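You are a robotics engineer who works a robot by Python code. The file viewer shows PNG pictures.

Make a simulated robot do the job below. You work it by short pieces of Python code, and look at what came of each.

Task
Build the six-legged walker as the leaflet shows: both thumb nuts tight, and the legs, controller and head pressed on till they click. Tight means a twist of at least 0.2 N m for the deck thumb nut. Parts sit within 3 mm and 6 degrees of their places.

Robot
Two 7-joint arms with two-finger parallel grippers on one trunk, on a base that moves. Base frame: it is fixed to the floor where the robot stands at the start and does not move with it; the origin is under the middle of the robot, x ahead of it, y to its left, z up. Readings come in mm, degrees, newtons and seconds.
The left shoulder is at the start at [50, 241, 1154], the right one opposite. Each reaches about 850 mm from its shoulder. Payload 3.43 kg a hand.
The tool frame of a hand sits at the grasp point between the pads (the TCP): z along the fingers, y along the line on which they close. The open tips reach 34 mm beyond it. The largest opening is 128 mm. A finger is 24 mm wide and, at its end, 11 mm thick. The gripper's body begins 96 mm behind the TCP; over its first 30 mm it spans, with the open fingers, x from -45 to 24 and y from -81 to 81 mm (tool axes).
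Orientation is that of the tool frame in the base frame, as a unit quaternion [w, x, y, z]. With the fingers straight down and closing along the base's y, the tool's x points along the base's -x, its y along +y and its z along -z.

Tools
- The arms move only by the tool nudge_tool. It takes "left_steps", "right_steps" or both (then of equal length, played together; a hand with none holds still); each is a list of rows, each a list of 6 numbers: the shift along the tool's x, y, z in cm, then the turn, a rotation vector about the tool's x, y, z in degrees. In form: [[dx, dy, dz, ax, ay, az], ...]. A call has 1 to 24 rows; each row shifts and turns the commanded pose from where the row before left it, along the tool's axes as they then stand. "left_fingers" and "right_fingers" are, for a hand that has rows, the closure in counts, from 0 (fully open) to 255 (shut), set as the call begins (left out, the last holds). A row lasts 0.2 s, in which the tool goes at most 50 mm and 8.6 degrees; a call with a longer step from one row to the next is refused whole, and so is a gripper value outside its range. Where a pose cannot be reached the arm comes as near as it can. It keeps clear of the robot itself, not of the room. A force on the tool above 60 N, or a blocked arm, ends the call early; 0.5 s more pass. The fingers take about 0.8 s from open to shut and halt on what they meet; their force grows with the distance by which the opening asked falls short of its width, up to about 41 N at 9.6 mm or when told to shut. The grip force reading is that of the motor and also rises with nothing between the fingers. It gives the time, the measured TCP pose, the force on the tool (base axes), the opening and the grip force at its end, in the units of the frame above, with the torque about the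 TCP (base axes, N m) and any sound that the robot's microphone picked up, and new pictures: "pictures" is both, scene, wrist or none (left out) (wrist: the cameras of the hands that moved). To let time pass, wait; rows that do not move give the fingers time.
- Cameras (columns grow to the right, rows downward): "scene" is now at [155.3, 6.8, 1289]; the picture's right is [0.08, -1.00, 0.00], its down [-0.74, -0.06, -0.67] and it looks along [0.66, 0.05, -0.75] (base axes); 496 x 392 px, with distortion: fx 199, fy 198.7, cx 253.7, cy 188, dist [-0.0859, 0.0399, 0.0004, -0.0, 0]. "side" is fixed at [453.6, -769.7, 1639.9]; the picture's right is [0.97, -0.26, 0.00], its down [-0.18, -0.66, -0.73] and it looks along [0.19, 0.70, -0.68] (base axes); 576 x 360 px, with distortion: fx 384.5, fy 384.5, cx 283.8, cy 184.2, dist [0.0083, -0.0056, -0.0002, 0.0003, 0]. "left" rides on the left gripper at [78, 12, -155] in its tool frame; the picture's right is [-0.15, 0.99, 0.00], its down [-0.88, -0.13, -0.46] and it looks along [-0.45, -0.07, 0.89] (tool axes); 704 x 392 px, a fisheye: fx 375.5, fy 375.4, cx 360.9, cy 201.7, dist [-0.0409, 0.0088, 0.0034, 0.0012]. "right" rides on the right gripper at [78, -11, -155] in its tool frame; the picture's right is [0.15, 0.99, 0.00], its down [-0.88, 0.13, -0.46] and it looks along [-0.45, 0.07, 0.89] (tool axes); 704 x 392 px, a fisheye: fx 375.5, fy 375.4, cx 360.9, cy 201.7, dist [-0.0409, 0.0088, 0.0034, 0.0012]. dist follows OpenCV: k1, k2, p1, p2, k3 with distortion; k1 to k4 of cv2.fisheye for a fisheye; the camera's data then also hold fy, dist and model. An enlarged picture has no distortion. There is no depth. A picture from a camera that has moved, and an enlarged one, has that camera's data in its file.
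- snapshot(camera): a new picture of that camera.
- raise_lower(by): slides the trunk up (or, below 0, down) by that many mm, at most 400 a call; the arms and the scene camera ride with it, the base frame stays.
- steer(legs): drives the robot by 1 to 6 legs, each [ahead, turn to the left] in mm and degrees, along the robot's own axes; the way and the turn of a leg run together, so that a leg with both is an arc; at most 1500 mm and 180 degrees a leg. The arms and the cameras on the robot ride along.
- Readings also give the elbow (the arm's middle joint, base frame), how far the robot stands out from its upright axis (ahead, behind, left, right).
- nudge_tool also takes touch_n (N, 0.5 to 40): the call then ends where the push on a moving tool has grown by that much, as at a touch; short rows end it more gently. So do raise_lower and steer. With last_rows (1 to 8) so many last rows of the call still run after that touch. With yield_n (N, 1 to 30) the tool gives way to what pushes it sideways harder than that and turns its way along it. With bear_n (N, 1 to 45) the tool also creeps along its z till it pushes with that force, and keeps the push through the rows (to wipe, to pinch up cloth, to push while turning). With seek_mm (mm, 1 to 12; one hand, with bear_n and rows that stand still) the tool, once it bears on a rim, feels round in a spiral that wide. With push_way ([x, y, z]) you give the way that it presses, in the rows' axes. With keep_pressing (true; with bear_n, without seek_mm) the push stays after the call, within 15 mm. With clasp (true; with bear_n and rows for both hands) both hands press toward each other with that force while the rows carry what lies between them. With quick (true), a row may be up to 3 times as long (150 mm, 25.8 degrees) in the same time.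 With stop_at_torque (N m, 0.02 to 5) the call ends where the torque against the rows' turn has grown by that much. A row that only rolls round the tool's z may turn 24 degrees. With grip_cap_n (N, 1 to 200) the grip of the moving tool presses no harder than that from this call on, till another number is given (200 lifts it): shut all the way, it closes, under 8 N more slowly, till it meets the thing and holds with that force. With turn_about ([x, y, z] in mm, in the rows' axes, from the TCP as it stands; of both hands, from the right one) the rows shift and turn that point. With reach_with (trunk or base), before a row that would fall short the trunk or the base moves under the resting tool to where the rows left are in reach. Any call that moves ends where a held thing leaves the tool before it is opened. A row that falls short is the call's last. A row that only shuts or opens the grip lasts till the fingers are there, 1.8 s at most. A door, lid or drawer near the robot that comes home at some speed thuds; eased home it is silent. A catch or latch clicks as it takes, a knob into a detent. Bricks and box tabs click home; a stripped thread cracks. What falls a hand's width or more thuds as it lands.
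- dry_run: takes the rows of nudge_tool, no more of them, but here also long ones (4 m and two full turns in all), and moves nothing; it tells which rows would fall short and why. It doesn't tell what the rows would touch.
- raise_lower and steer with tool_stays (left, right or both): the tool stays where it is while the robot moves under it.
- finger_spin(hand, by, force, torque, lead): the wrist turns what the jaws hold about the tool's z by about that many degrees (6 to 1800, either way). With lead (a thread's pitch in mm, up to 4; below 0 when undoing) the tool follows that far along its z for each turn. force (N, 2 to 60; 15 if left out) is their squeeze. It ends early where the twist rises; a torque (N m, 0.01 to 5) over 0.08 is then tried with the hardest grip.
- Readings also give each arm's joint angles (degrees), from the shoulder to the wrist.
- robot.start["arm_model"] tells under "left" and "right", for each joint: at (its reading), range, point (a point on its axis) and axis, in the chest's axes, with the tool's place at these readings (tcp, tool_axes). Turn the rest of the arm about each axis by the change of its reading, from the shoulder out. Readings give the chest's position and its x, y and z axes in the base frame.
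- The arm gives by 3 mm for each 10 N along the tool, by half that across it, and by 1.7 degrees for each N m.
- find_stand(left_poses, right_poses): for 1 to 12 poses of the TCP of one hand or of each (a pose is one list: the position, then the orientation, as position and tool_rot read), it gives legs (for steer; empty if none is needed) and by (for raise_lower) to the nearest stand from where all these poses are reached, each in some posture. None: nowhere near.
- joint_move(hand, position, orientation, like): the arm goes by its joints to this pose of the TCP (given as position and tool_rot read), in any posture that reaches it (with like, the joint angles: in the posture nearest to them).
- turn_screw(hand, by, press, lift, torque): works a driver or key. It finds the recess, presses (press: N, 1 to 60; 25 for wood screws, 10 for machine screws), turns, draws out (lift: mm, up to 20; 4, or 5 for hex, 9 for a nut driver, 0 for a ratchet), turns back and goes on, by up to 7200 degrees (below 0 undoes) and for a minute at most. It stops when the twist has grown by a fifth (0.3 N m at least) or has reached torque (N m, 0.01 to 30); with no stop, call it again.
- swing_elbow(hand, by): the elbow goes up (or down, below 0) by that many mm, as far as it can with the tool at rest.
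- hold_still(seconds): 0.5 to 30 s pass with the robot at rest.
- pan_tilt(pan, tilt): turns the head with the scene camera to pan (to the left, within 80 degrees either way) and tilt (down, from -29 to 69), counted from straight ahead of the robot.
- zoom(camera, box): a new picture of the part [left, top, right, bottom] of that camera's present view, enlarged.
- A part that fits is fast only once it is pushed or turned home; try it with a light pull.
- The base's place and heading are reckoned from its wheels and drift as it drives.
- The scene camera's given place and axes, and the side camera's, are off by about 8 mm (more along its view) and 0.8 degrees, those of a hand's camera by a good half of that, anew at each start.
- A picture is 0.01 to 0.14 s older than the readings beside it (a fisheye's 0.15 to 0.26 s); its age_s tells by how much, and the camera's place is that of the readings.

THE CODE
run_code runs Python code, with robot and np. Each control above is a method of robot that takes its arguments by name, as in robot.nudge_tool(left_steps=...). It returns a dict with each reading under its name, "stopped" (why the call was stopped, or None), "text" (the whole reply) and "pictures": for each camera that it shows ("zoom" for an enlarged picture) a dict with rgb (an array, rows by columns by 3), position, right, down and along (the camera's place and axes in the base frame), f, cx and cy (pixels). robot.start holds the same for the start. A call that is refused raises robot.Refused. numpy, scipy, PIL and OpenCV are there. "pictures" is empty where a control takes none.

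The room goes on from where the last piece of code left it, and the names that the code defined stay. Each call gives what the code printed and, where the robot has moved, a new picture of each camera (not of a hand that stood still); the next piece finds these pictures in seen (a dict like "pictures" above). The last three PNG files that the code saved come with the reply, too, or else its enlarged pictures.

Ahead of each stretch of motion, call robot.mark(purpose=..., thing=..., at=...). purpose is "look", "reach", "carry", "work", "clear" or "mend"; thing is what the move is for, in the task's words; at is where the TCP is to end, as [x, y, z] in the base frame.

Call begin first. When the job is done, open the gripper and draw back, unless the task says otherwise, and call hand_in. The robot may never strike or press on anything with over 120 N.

Request:
begin()

```text
The code runs in /workdir/runs/start0.
clock: 0.0
left_position: [429.3, 236.6, 1143.4]
left_tool_rot: [0.001, -0.001, 1.0, 0.0]
left_ft_force: [0.7, 0.1, 0.3]
left_wrist_torque: [-0.01, -0.03, -0.01]
left_finger_gap: 128.1
left_gripper_force: 0.0
left_joint angles: [136.0, 44.1, -111.3, 95.2, 122.7, -99.5, 47.7]
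left_elbow: [219.1, 446.5, 1319.5]
right_position: [287.5, -102.3, 1163.6]
right_tool_rot: [0.001, 0.0, 1.0, 0.001]
right_ft_force: [-0.4, -0.4, 0.8]
right_wrist_torque: [-0.03, -0.01, 0.03]
right_finger_gap: 128.1
right_gripper_force: 0.0
right_joint angles: [110.2, 27.2, -60.7, 113.4, -55.0, 115.2, -81.0]
right_elbow: [310.4, -368.1, 1257.8]
trunk travel left (down, up): [-325.0, 76.0]
robot x, y, heading: [-0.6, 1.1, -0.0]
stands out: [478.0, 280.0, 515.0, 435.0]
chest position: [-0.4, 0.7, 1154.3]
chest axes: [[1.0, 0.0, 0.0], [0.0, 1.0, 0.0], [0.0, 0.0, 1.0]]
head pan, tilt: [4.5, 48.3]
at 0 s; pictures: scene, right, left, side
```

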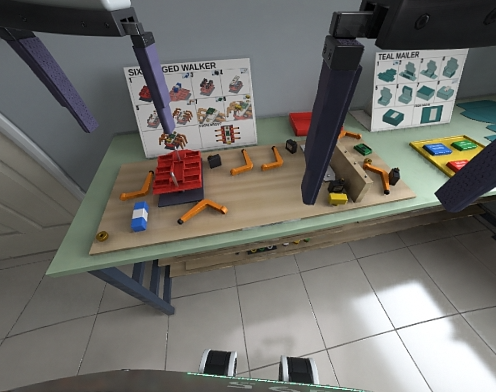

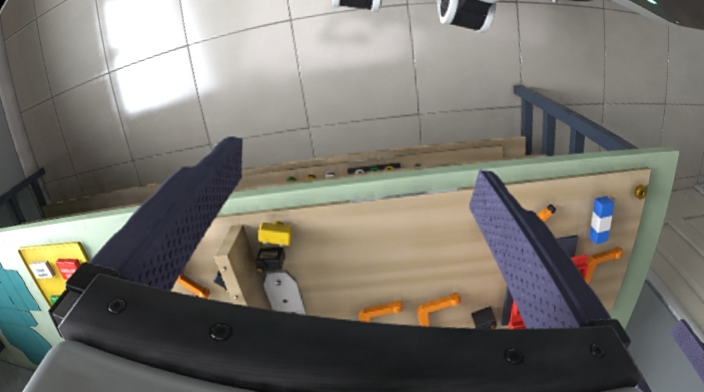

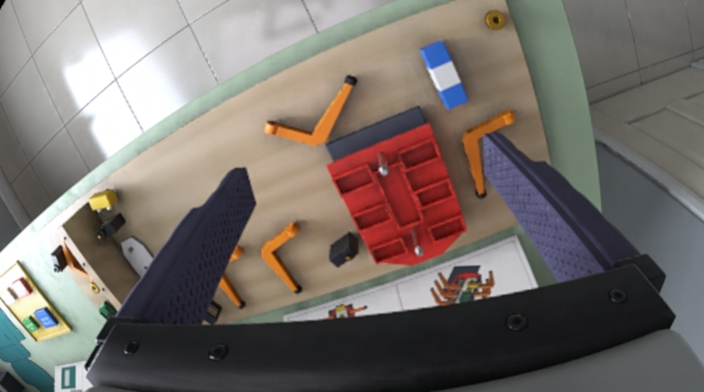

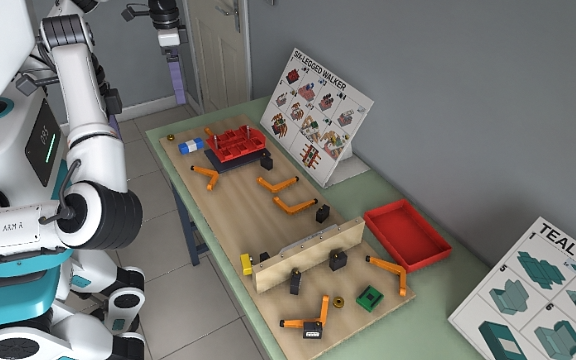

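```python
from PIL import Image
import cv2
def save(p,name):
    Image.fromarray(p['rgb']).save(name)
r=robot.zoom(camera='scene',box=[115,50,265,165]); save(r['pictures']['zoom'],'a.png')
print({k:v for k,v in r['pictures']['zoom'].items() if k!='rgb'}, r['pictures']['zoom']['rgb'].shape)
r=robot.zoom(camera='side',box=[250,40,385,195]); save(r['pictures']['zoom'],'b.png')
print(robot.start.keys())
print(robot.start['arm_model'])
print({k:v for k,v in robot.start['pictures']['left'].items() if k!='rgb'})
```

```text
{'position': array([ 155.3,    6.8, 1289. ]), 'right': array([ 0.0788, -0.9969,  0.    ]), 'down': array([-0.7441, -0.0588, -0.6654]), 'along': array([ 0.6634,  0.0524, -0.7465]), 'f': 627.9, 'cx': 459.0, 'cy': 459.0, 'age_s': 0.031} (388, 496, 3)
dict_keys(['stopped', 'text', 'clock', 'left_position', 'left_tool_rot', 'left_ft_force', 'left_wrist_torque', 'left_finger_gap', 'left_gripper_force', 'left_joint angles', 'left_elbow', 'right_position', 'right_tool_rot', 'right_ft_force', 'right_wrist_torque', 'right_finger_gap', 'right_gripper_force', 'right_joint angles', 'right_elbow', 'trunk travel left (down, up)', 'robot x, y, heading', 'stands out', 'chest position', 'chest axes', 'head pan, tilt', 'pictures', 'arm_model'])
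{'left': {'at': [135.97, 44.12, -111.33, 95.19, 122.72, -99.51, 47.75], 'range': [[-66.0, 170.0], [-23.0, 147.0], [-147.0, 147.0], [2.0, 144.0], [-164.0, 164.0], [-115.0, 115.0], [-172.0, 172.0]], 'point': [[50.0, 176.8, 0.0], [50.0, 241.2, 0.0], [96.4, 305.9, 48.0], [218.9, 443.6, 164.3], [293.9, 386.3, 190.9], [429.4, 237.6, 224.7], [429.4, 237.5, 169.7]], 'axis': [[0.0, -1.0, 0.0], [-0.719, 0.0, 0.695], [-0.4989, -0.6962, -0.5162], [0.4937, 0.2611, -0.8295], [-0.6642, 0.7289, -0.1659], [-0.7391, -0.6736, -0.0004], [-0.0008, 0.0002, 1.0]], 'slides': [False, False, False, False, False, False, False], 'tcp': [429.6, 237.5, -11.3], 'tool_axes': [[-1.0, -0.0016, -0.0008], [-0.0016, 1.0, -0.0002], [0.0008, -0.0002, -1.0]]}, 'right': {'at': [110.2, 27.25, -60.72, 113.38, -55.03, 115.16, -80.97], 'range': [[-66.0, 170.0], [-23.0, 147.0], [-147.0, 147.0], [2.0, 144.0], [-164.0, 164.0], [-115.0, 115.0], [-172.0, 172.0]], 'point': [[50.0, -176.7, 0.0], [50.0, -241.1, 0.0], [127.6, -283.7, 28.6], [312.8, -367.6, 107.1], [316.1, -284.0, 158.4], [287.1, -101.8, 245.3], [287.1, -101.7, 190.3]], 'axis': [[0.0, -1.0, 0.0], [0.3453, 0.0, -0.9385], [0.8343, -0.4578, 0.307], [-0.5114, -0.4348, 0.7413], [-0.1421, 0.8935, 0.426], [-0.9876, -0.157, -0.0002], [0.0, 0.001, -1.0]], 'slides': [False, False, False, False, False, False, False], 'tcp': [287.1, -101.5, 9.3], 'tool_axes': [[-1.0, 0.0, 0.0], [0.0, 1.0, 0.001], [0.0, 0.001, -1.0]]}}
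{'position': array([ 352.7,  248.8, 1297.2]), 'right': array([ 0.1449,  0.9895, -0.0012]), 'down': array([ 0.8808, -0.1285,  0.4557]), 'along': array([ 0.4508, -0.0671, -0.8901]), 'f': 375.5, 'cx': 360.9, 'cy': 201.7, 'fy': 375.4, 'dist': array([-0.0409,  0.0088,  0.0034,  0.0012]), 'model': 'fisheye', 'age_s': 0.197}
at 0 s; pictures: a.png, b.png
```

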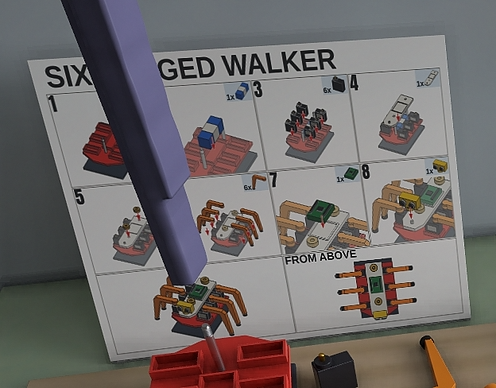

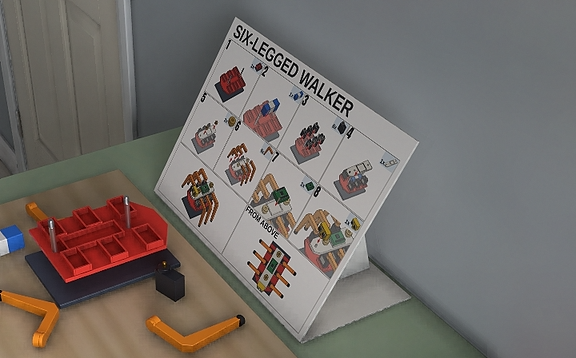

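```python
def zs(cam,box,name,scale=2):
    r=robot.zoom(camera=cam,box=box); p=r['pictures']['zoom']
    im=Image.fromarray(p['rgb']); 
    if scale!=1: im=im.resize((int(im.width*scale),int(im.height*scale)),Image.LANCZOS)
    im.save(name); return p
zs('scene',[165,65,215,105],'a.png')
zs('scene',[205,60,255,100],'b.png')
zs('scene',[165,92,215,132],'c.png')
```

```text
at 0 s; pictures: a.png, b.png, c.png
```

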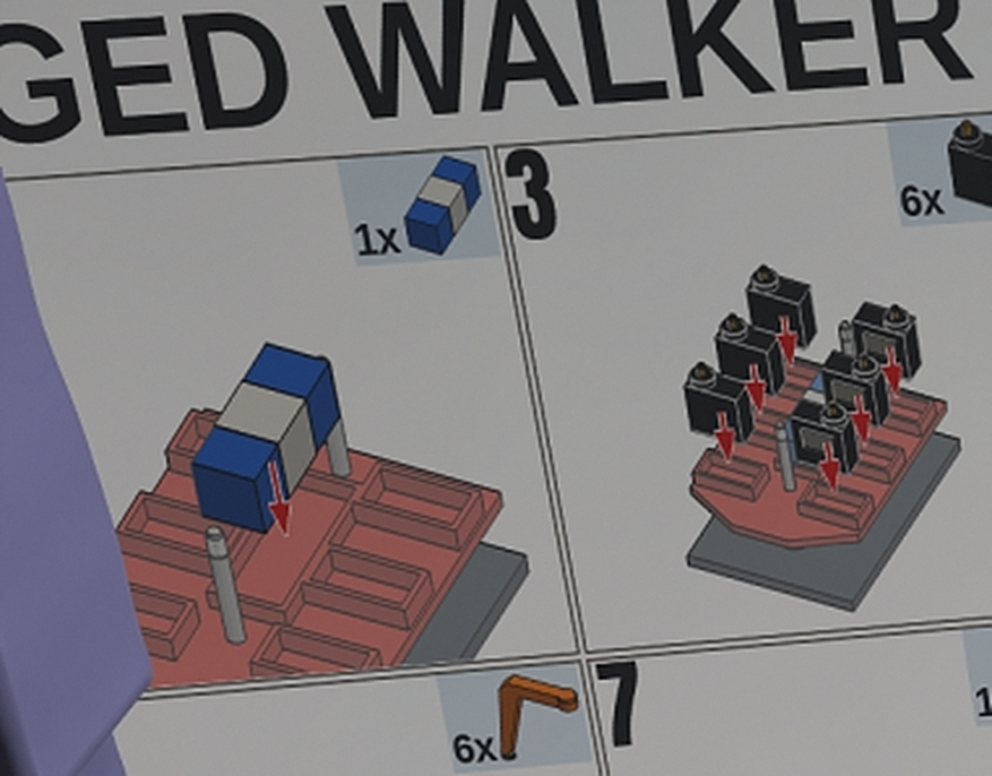

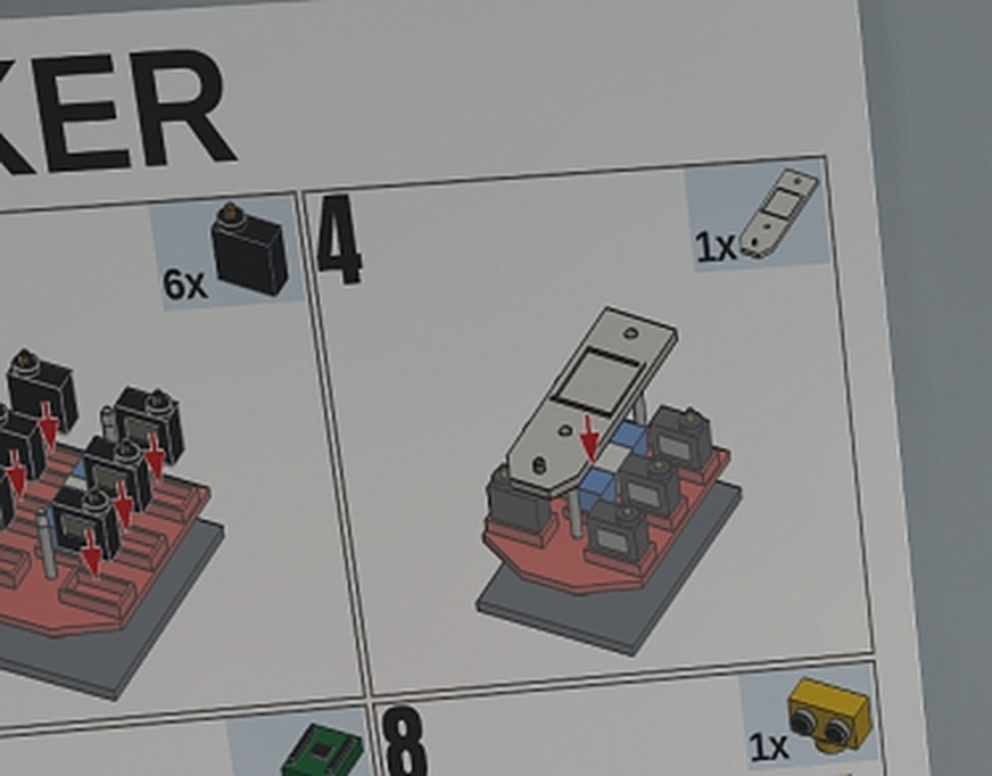

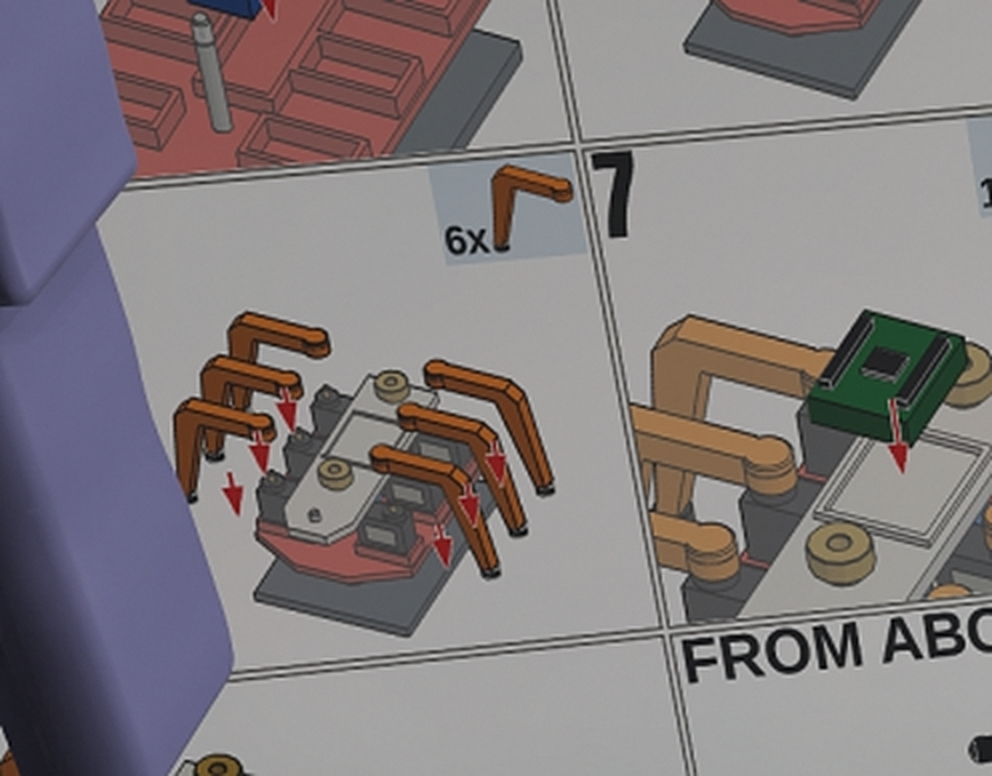

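```python
zs('scene',[205,90,255,130],'a.png')
zs('scene',[200,115,255,155],'b.png')
zs('scene',[145,120,200,160],'c.png')
```

```text
at 0 s; pictures: a.png, b.png, c.png
```

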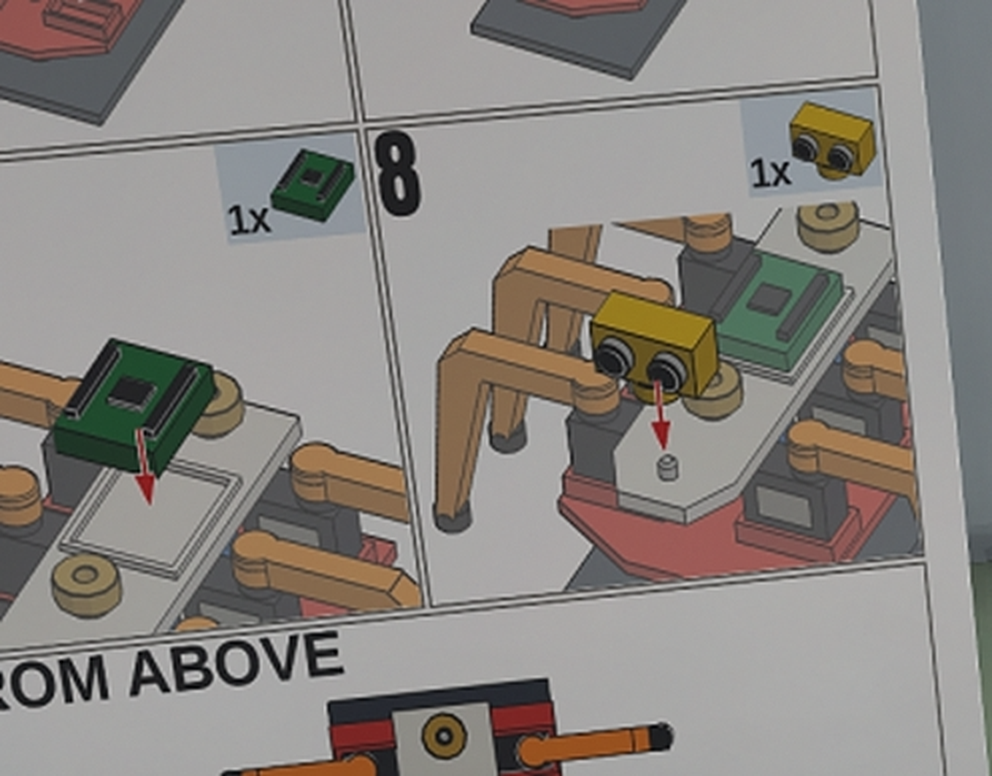

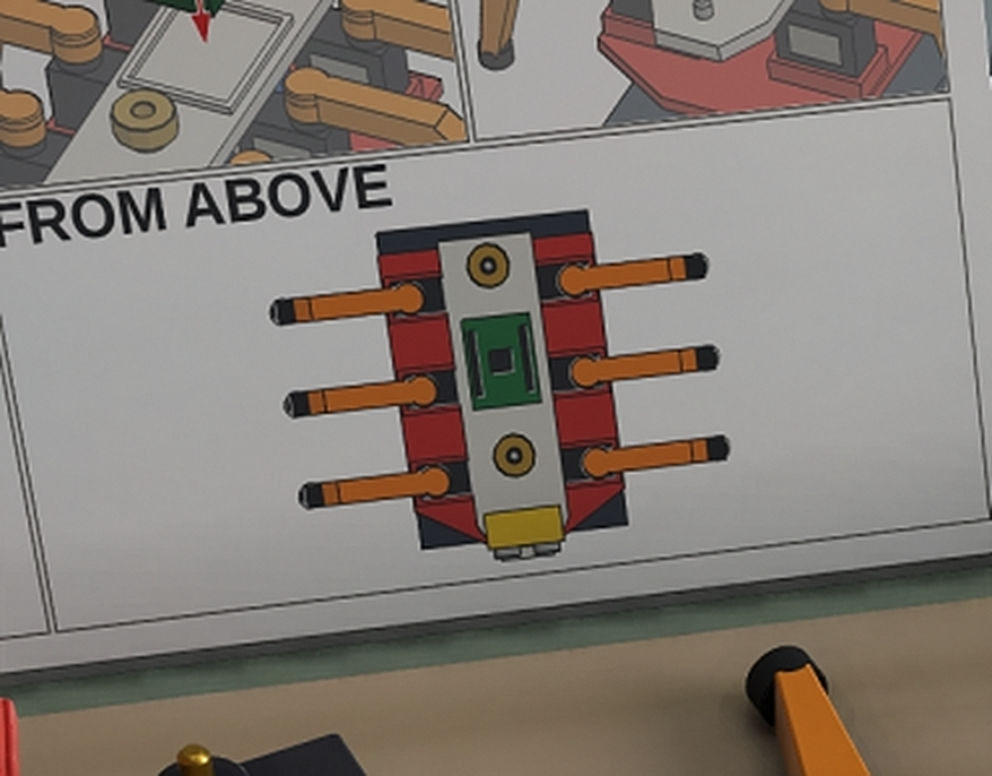

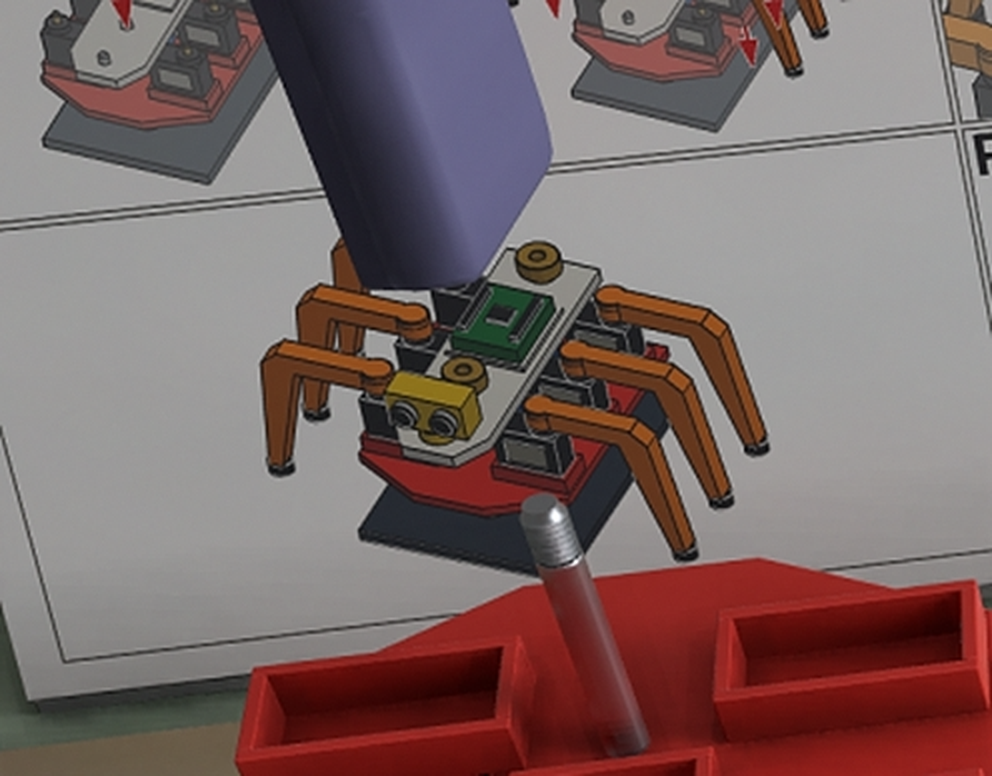

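```python
zs('side',[230,200,430,360],'a.png',2)
zs('side',[150,110,340,230],'b.png',2)
zs('scene',[290,110,420,220],'c.png',2)
```

```text
at 0 s; pictures: a.png, b.png, c.png
```

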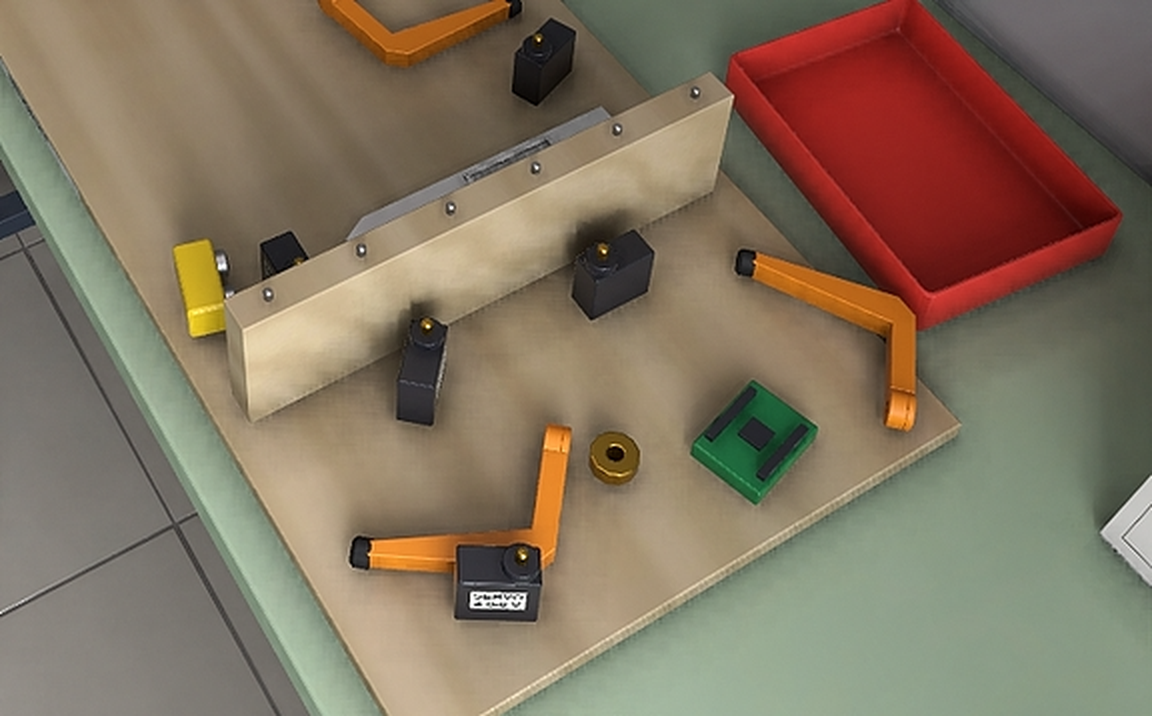

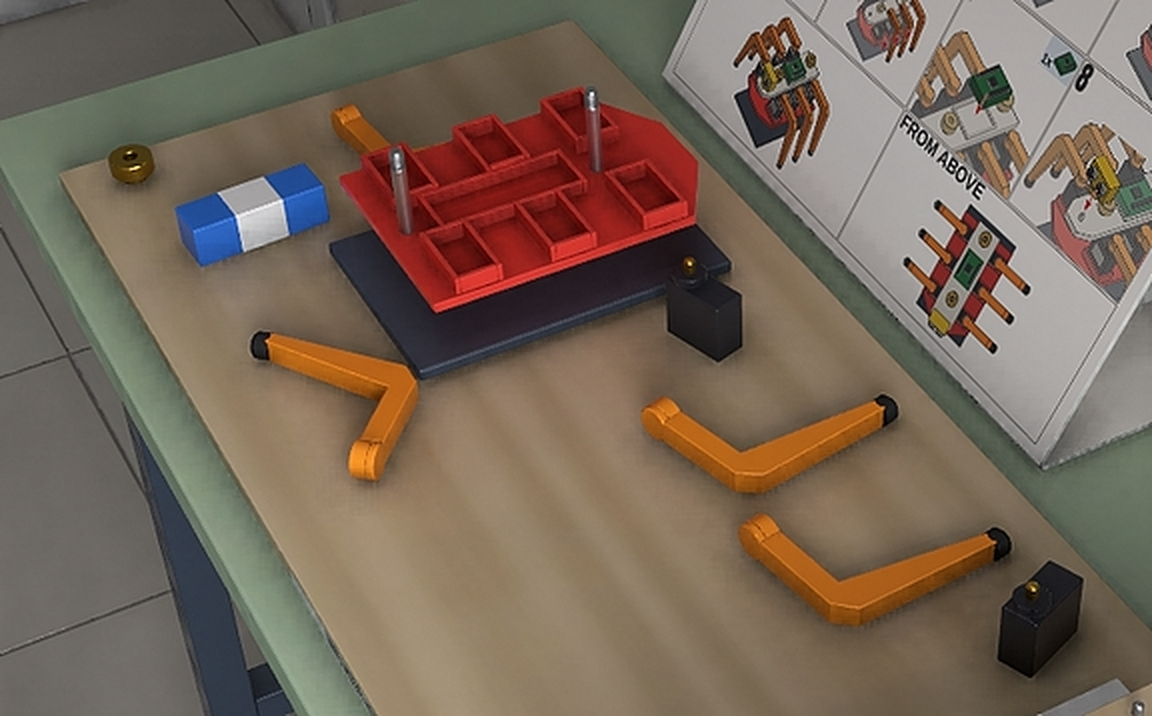

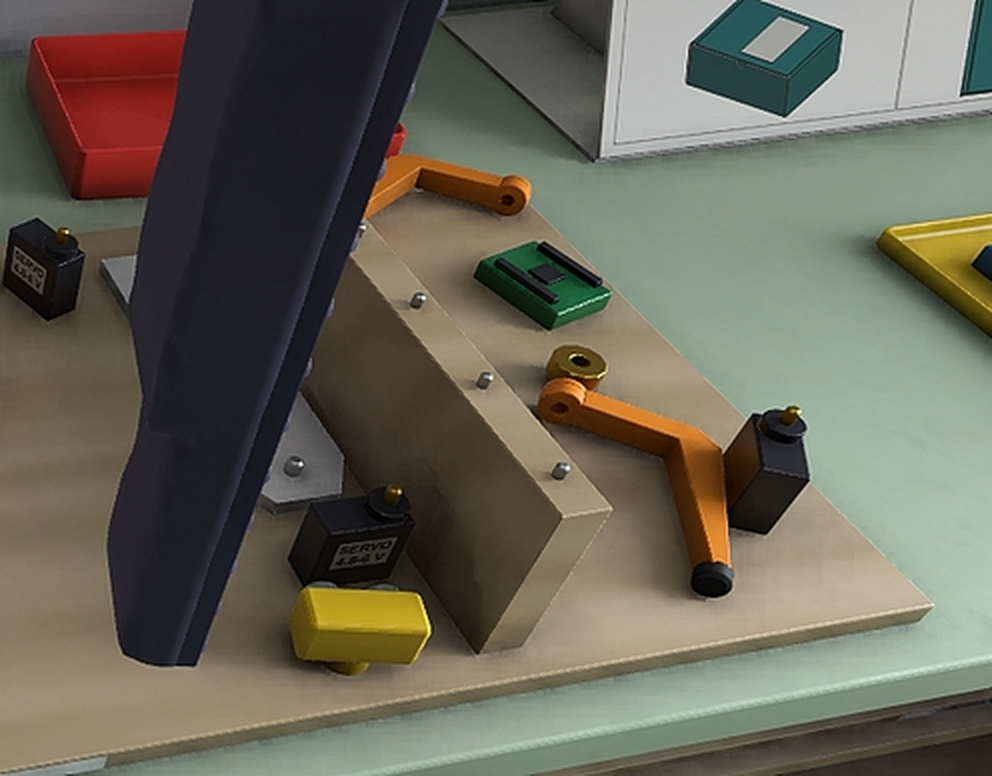

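```python
zs('side',[270,55,330,115],'a.png',2)
zs('left',[300,60,500,290],'b.png',2)
zs('scene',[90,135,240,255],'c.png',2)
```

```text
at 0 s; pictures: a.png, b.png, c.png
```

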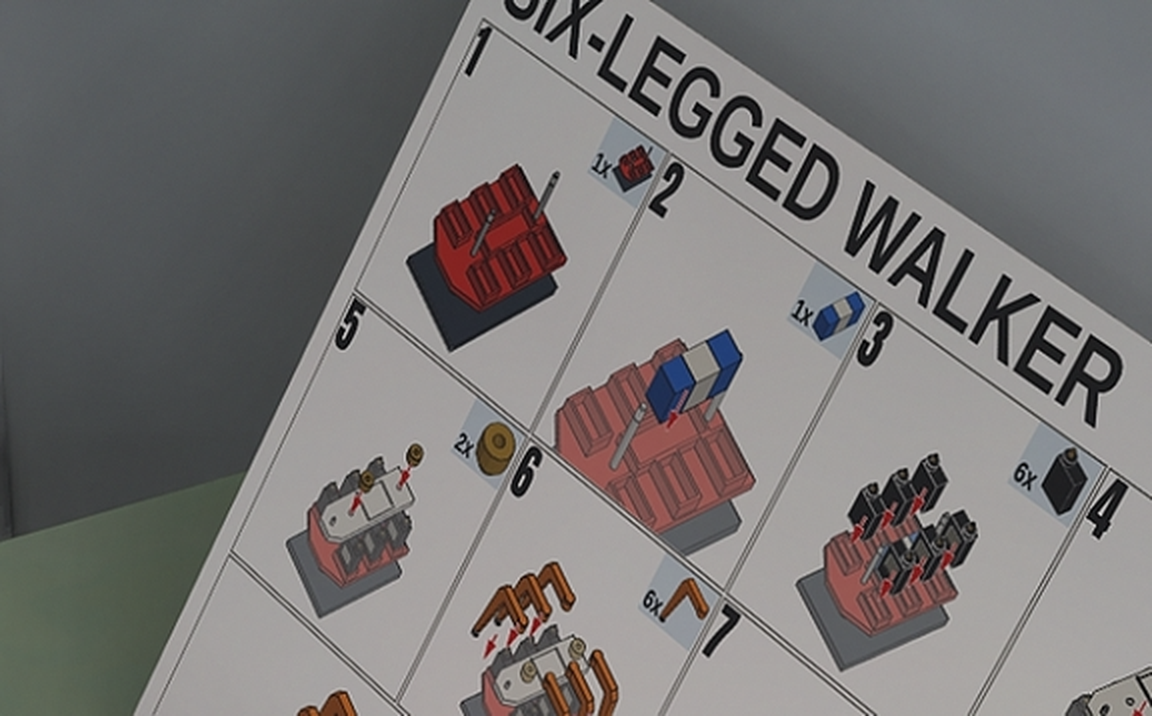

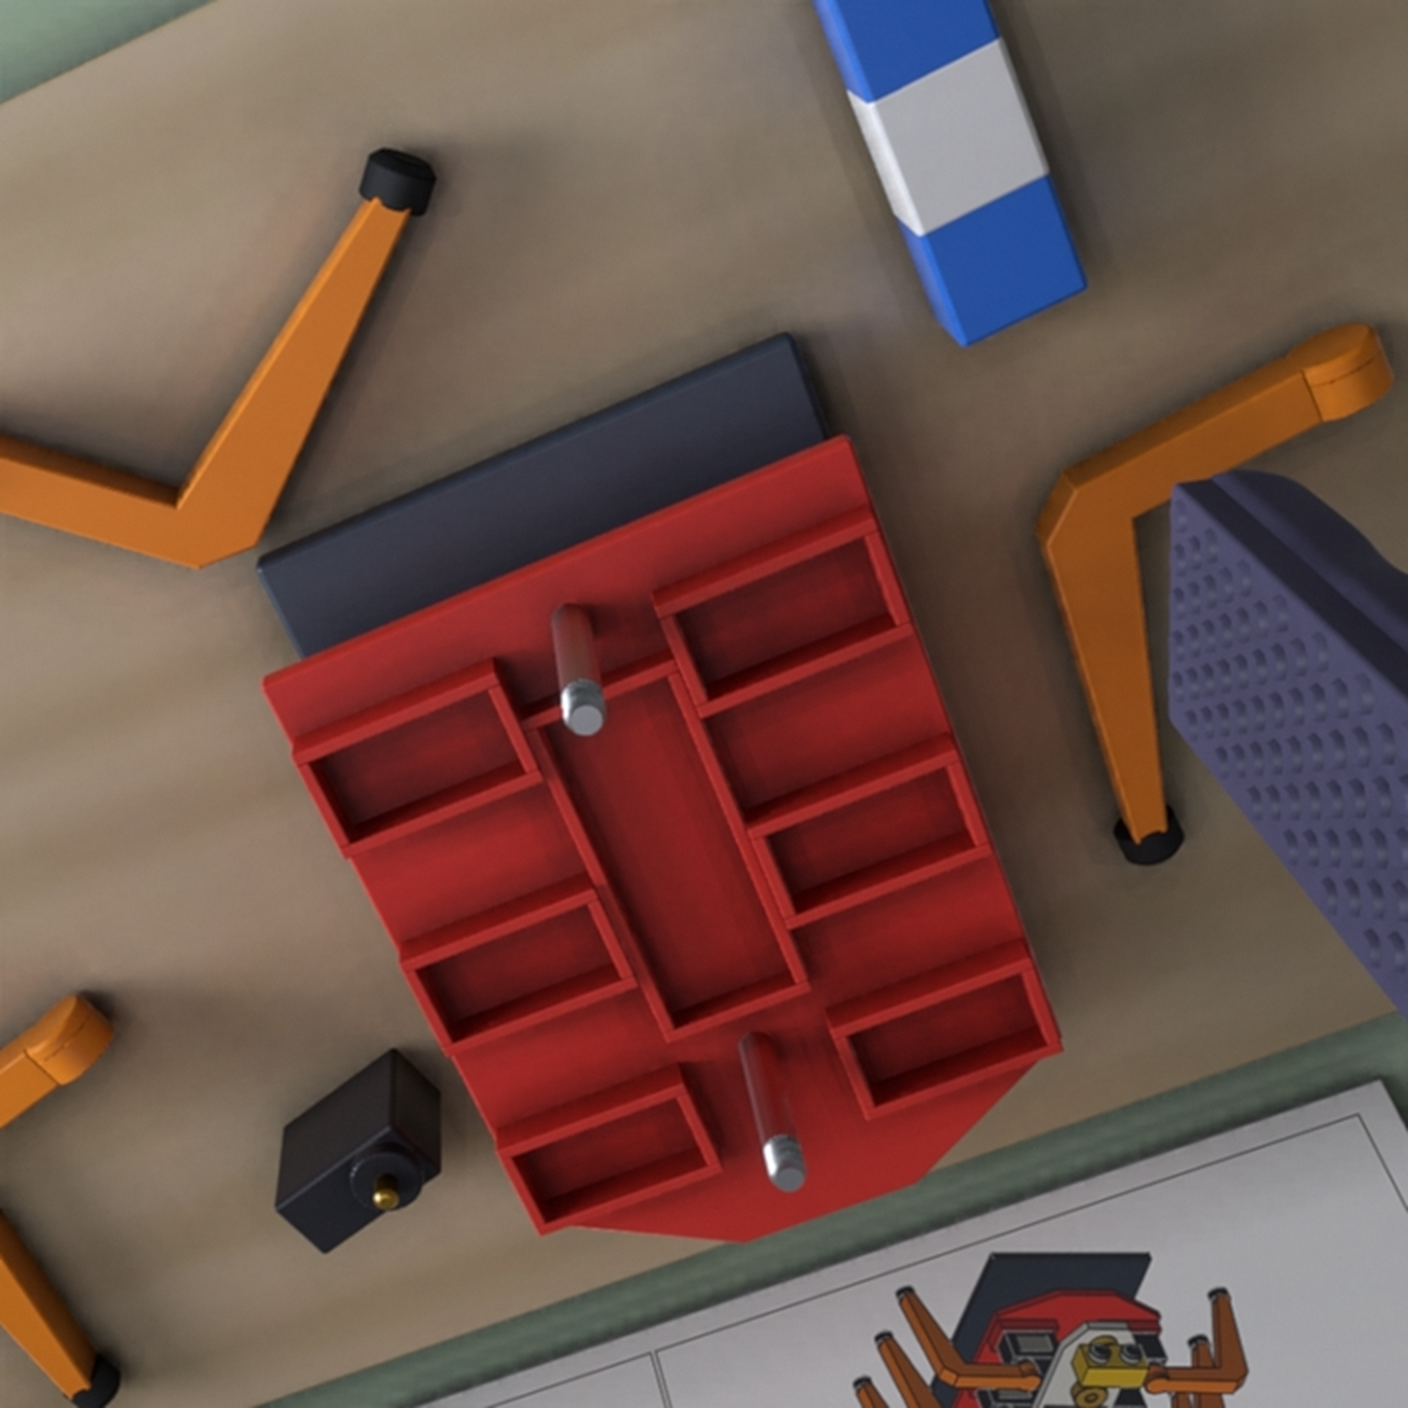

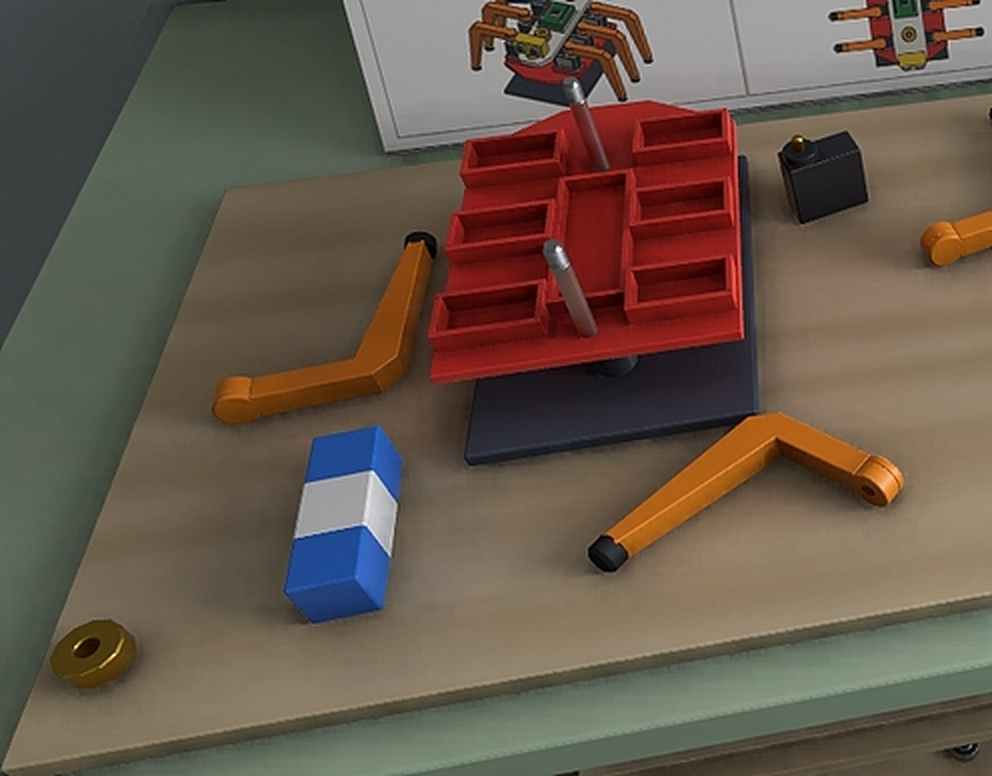

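```python
import numpy as np, json, pickle
from scipy.spatial.transform import Rotation as Rot
from scipy.optimize import least_squares
from PIL import ImageDraw
np.set_printoptions(precision=2,suppress=True,linewidth=160)
def camR(p): return np.array([p['right'],p['down'],p['along']]).T
def ray(p,uv):
    uv=np.array(uv,float).reshape(-1,1,2)
    K=np.array([[p['f'],0,p['cx']],[0,p.get('fy',p['f']),p['cy']],[0,0,1]])
    if 'dist' in p and p.get('model')=='fisheye': n=cv2.fisheye.undistortPoints(uv,K,np.array(p['dist'],float))
    elif 'dist' in p: n=cv2.undistortPoints(uv,K,np.array(p['dist'],float))
    else: n=(uv-[p['cx'],p['cy']])/p['f']
    n=n.reshape(-1,2); d=np.c_[n,np.ones(len(n))]@camR(p).T
    d/=np.linalg.norm(d,axis=1)[:,None]
    return d[0] if len(d)==1 else d
def proj(p,X):
    X=np.array(X,float).reshape(-1,3); c=(X-p['position'])@camR(p)
    K=np.array([[p['f'],0,p['cx']],[0,p.get('fy',p['f']),p['cy']],[0,0,1]])
    if 'dist' in p and p.get('model')=='fisheye': u=cv2.fisheye.projectPoints(c.reshape(-1,1,3),np.zeros(3),np.zeros(3),K,np.array(p['dist'],float))[0]
    elif 'dist' in p: u=cv2.projectPoints(c,np.zeros(3),np.zeros(3),K,np.array(p['dist'],float))[0]
    else: u=c[:,:2]/c[:,2:]*p['f']+[p['cx'],p['cy']]
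    u=u.reshape(-1,2)
    return u[0] if len(u)==1 else u
def onz(p,uv,z):
    d=np.atleast_2d(ray(p,uv)); X=p['position']+d*((z-p['position'][2])/d[:,2])[:,None]
    return X[0] if len(X)==1 else X
def tri(obs):
    A=np.zeros((3,3));b=np.zeros(3);L=[]
    for p,uv in obs:
        d=ray(p,uv);M=np.eye(3)-np.outer(d,d);A+=M;b+=M@p['position'];L.append((M,p['position']))
    X=np.linalg.solve(A,b)
    return X,np.array([np.linalg.norm(M@(X-o)) for M,o in L])
Z={}
Z['sideR']=robot.zoom(camera='side',box=[230,200,430,360])['pictures']['zoom']
Z['sideL']=robot.zoom(camera='side',box=[150,110,340,230])['pictures']['zoom']
Z['sceneR']=robot.zoom(camera='scene',box=[290,110,420,220])['pictures']['zoom']
Z['sceneL']=robot.zoom(camera='scene',box=[90,135,240,255])['pictures']['zoom']
Z['left0']=robot.zoom(camera='left',box=[300,60,500,290])['pictures']['zoom']
for k,v in Z.items(): print(k,{a:b for a,b in v.items() if a!='rgb'},v['rgb'].shape)
h=lambda u,v:(u/2-.25,v/2-.25)
print('rear stud',tri([(Z['sideL'],h(397,153)),(Z['sceneL'],h(553,246)),(Z['left0'],h(586,717))]))
print('front stud',tri([(Z['sideL'],h(592,91)),(Z['sceneL'],h(570,81)),(Z['left0'],h(789,1177))]))
print('servo1 tip',tri([(Z['sideL'],h(689,260)),(Z['sceneL'],h(798,139)),(Z['left0'],h(385,1198))]))
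print('nut1',tri([(Z['sideL'],h(130,156)),(Z['sceneL'],h(88,646))]))
print('board corner',tri([(Z['sideL'],h(62,174)),(Z['sceneL'],h(3,771))]))
print('board corner far',tri([(Z['sideL'],h(571,20)),(Z['sceneL'],h(226,189))]))
print('chassis rear right',tri([(Z['sideL'],h(436,305)),(Z['sceneL'],h(744,332)),(Z['left0'],h(265,686))]))
print('chassis rear left',tri([(Z['sideL'],h(340,178)),(Z['sceneL'],h(430,376)),(Z['left0'],h(849,442))]))
print('base rear right',tri([(Z['sideL'],h(421,372)),(Z['sceneL'],h(759,408)),(Z['left0'],h(259,567))]))
print('nut2',tri([(Z['sideR'],h(615,453)),(Z['sceneR'],h(579,361))]))
print('servo6 tip',tri([(Z['sideR'],h(522,550)),(Z['sceneR'],h(795,410))]))
print('servo2 tip',tri([(Z['sideR'],h(538,36)),(Z['sceneR'],h(64,231))]))
print('peg1',tri([(Z['sideR'],h(267,291)),(Z['sceneR'],h(563,466))]))
print('peg2',tri([(Z['sideR'],h(361,247)),(Z['sceneR'],h(486,376))]))
print('board corner far right',tri([(Z['sideR'],h(960,424)),(Z['sceneR'],h(510,190))]))
```

```text
sideR {'position': array([ 453.6, -769.7, 1639.9]), 'right': array([ 0.97, -0.26,  0.  ]), 'down': array([-0.18, -0.66, -0.73]), 'along': array([ 0.19,  0.7 , -0.68]), 'f': 862.2, 'cx': 184.5, 'cy': -35.5, 'age_s': 0.099} (358, 576, 3)
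sideL {'position': array([ 453.6, -769.7, 1639.9]), 'right': array([ 0.97, -0.26,  0.  ]), 'down': array([-0.18, -0.66, -0.73]), 'along': array([ 0.19,  0.7 , -0.68]), 'f': 1148.9, 'cx': 403.7, 'cy': 221.4, 'age_s': 0.099} (358, 576, 3)
sceneR {'position': array([ 155.3,    6.8, 1289. ]), 'right': array([ 0.08, -1.  ,  0.  ]), 'down': array([-0.74, -0.06, -0.67]), 'along': array([ 0.66,  0.05, -0.75]), 'f': 669.2, 'cx': -106.3, 'cy': 275.5, 'age_s': 0.031} (388, 496, 3)
sceneL {'position': array([ 155.3,    6.8, 1289. ]), 'right': array([ 0.08, -1.  ,  0.  ]), 'down': array([-0.74, -0.06, -0.67]), 'along': array([ 0.66,  0.05, -0.75]), 'f': 614.0, 'cx': 533.3, 'cy': 171.4, 'age_s': 0.031} (388, 496, 3)
left0 {'position': array([ 352.7,  248.8, 1297.2]), 'right': array([ 0.14,  0.99, -0.  ]), 'down': array([ 0.88, -0.13,  0.46]), 'along': array([ 0.45, -0.07, -0.89]), 'f': 1040.8, 'cx': 226.3, 'cy': 439.7, 'age_s': 0.197} (704, 704, 3)
rear stud (array([508.31, 249.88, 925.56]), array([7.81, 6.24, 1.88]))
front stud (array([619.24, 280.62, 926.72]), array([9.19, 6.72, 2.64]))
servo1 tip (array([650.43, 186.06, 873.11]), array([8.13, 5.91, 2.38]))
nut1 (array([359.14, 416.45, 833.53]), array([5.97, 5.97]))
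board corner (array([315.58, 438.62, 811.46]), array([4.84, 4.84]))
board corner far (array([643.83, 521.  , 819.13]), array([8.54, 8.54]))
chassis rear right (array([513.47, 181.32, 872.87]), array([6.67, 5.31, 2.01]))
chassis rear left (array([478.08, 311.72, 870.74]), array([7.8 , 6.29, 1.68]))
base rear right (array([500.69, 178.9 , 831.79]), array([7.23, 6.65, 1.88]))
nut2 (array([ 700.9 , -353.94,  845.21]), array([7.54, 7.54]))
servo6 tip (array([ 629.12, -409.67,  882.31]), array([6.56, 6.56]))
servo2 tip (array([746.63, -93.48, 876.93]), array([7.11, 7.11]))
peg1 (array([ 541.31, -265.62,  922.57]), array([6.4, 6.4]))
peg2 (array([ 593.71, -250.64,  921.52]), array([6.65, 6.65]))
board corner far right (array([ 887.71, -377.13,  825.85]), array([5.57, 5.57]))
at 0 s; pictures: 018_zoom.png, 019_zoom.png, 020_zoom.png
```

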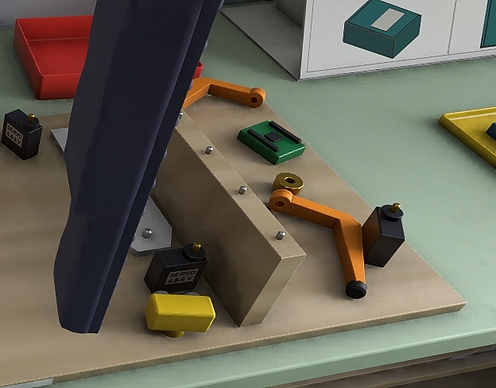

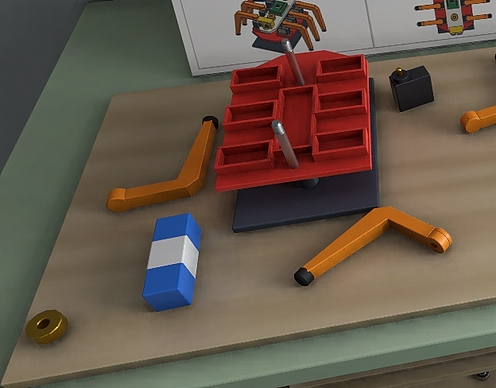

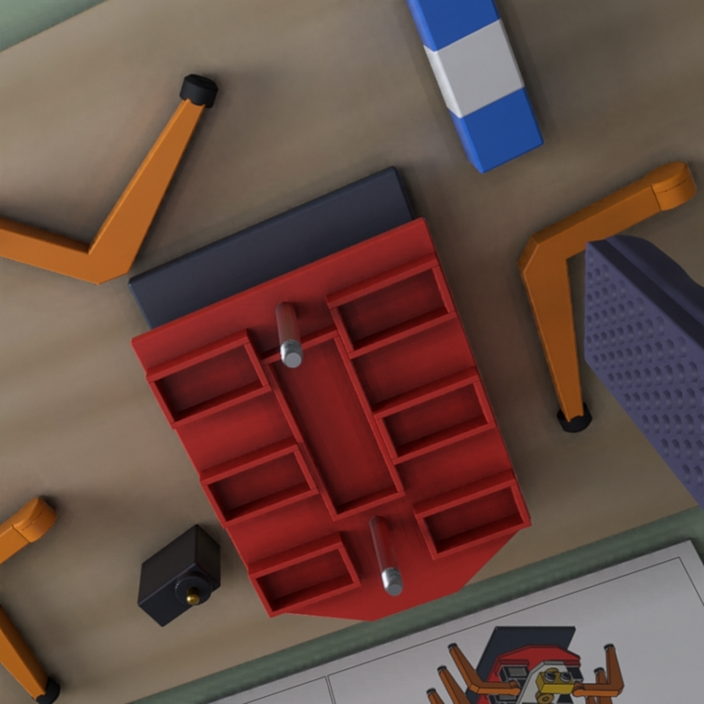

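```python
Z['a']=zs('side',[0,120,300,360],'a.png',2)
Z['b']=zs('scene',[40,200,440,392],'b.png',2)
Z['c']=zs('right',[200,0,704,230],'c.png',2)
print(robot.find_stand(right_poses=[[850,-320,860,0,0,1,0],[665,290,960,0,0,1,0],[620,-410,880,0,0,1,0]],left_poses=[[360,416,860,0,0,1,0],[640,240,950,0,0,1,0]]))
```

```text
{'stopped': None, 'text': 'legs: [[225.0, 0.0], [0.0, 30.0]]\nby: 0.0', 'legs': [[225.0, 0.0], [0.0, 30.0]], 'by': 0.0, 'pictures': {}}
at 0 s; pictures: scene, side, a.png, b.png, c.png
```

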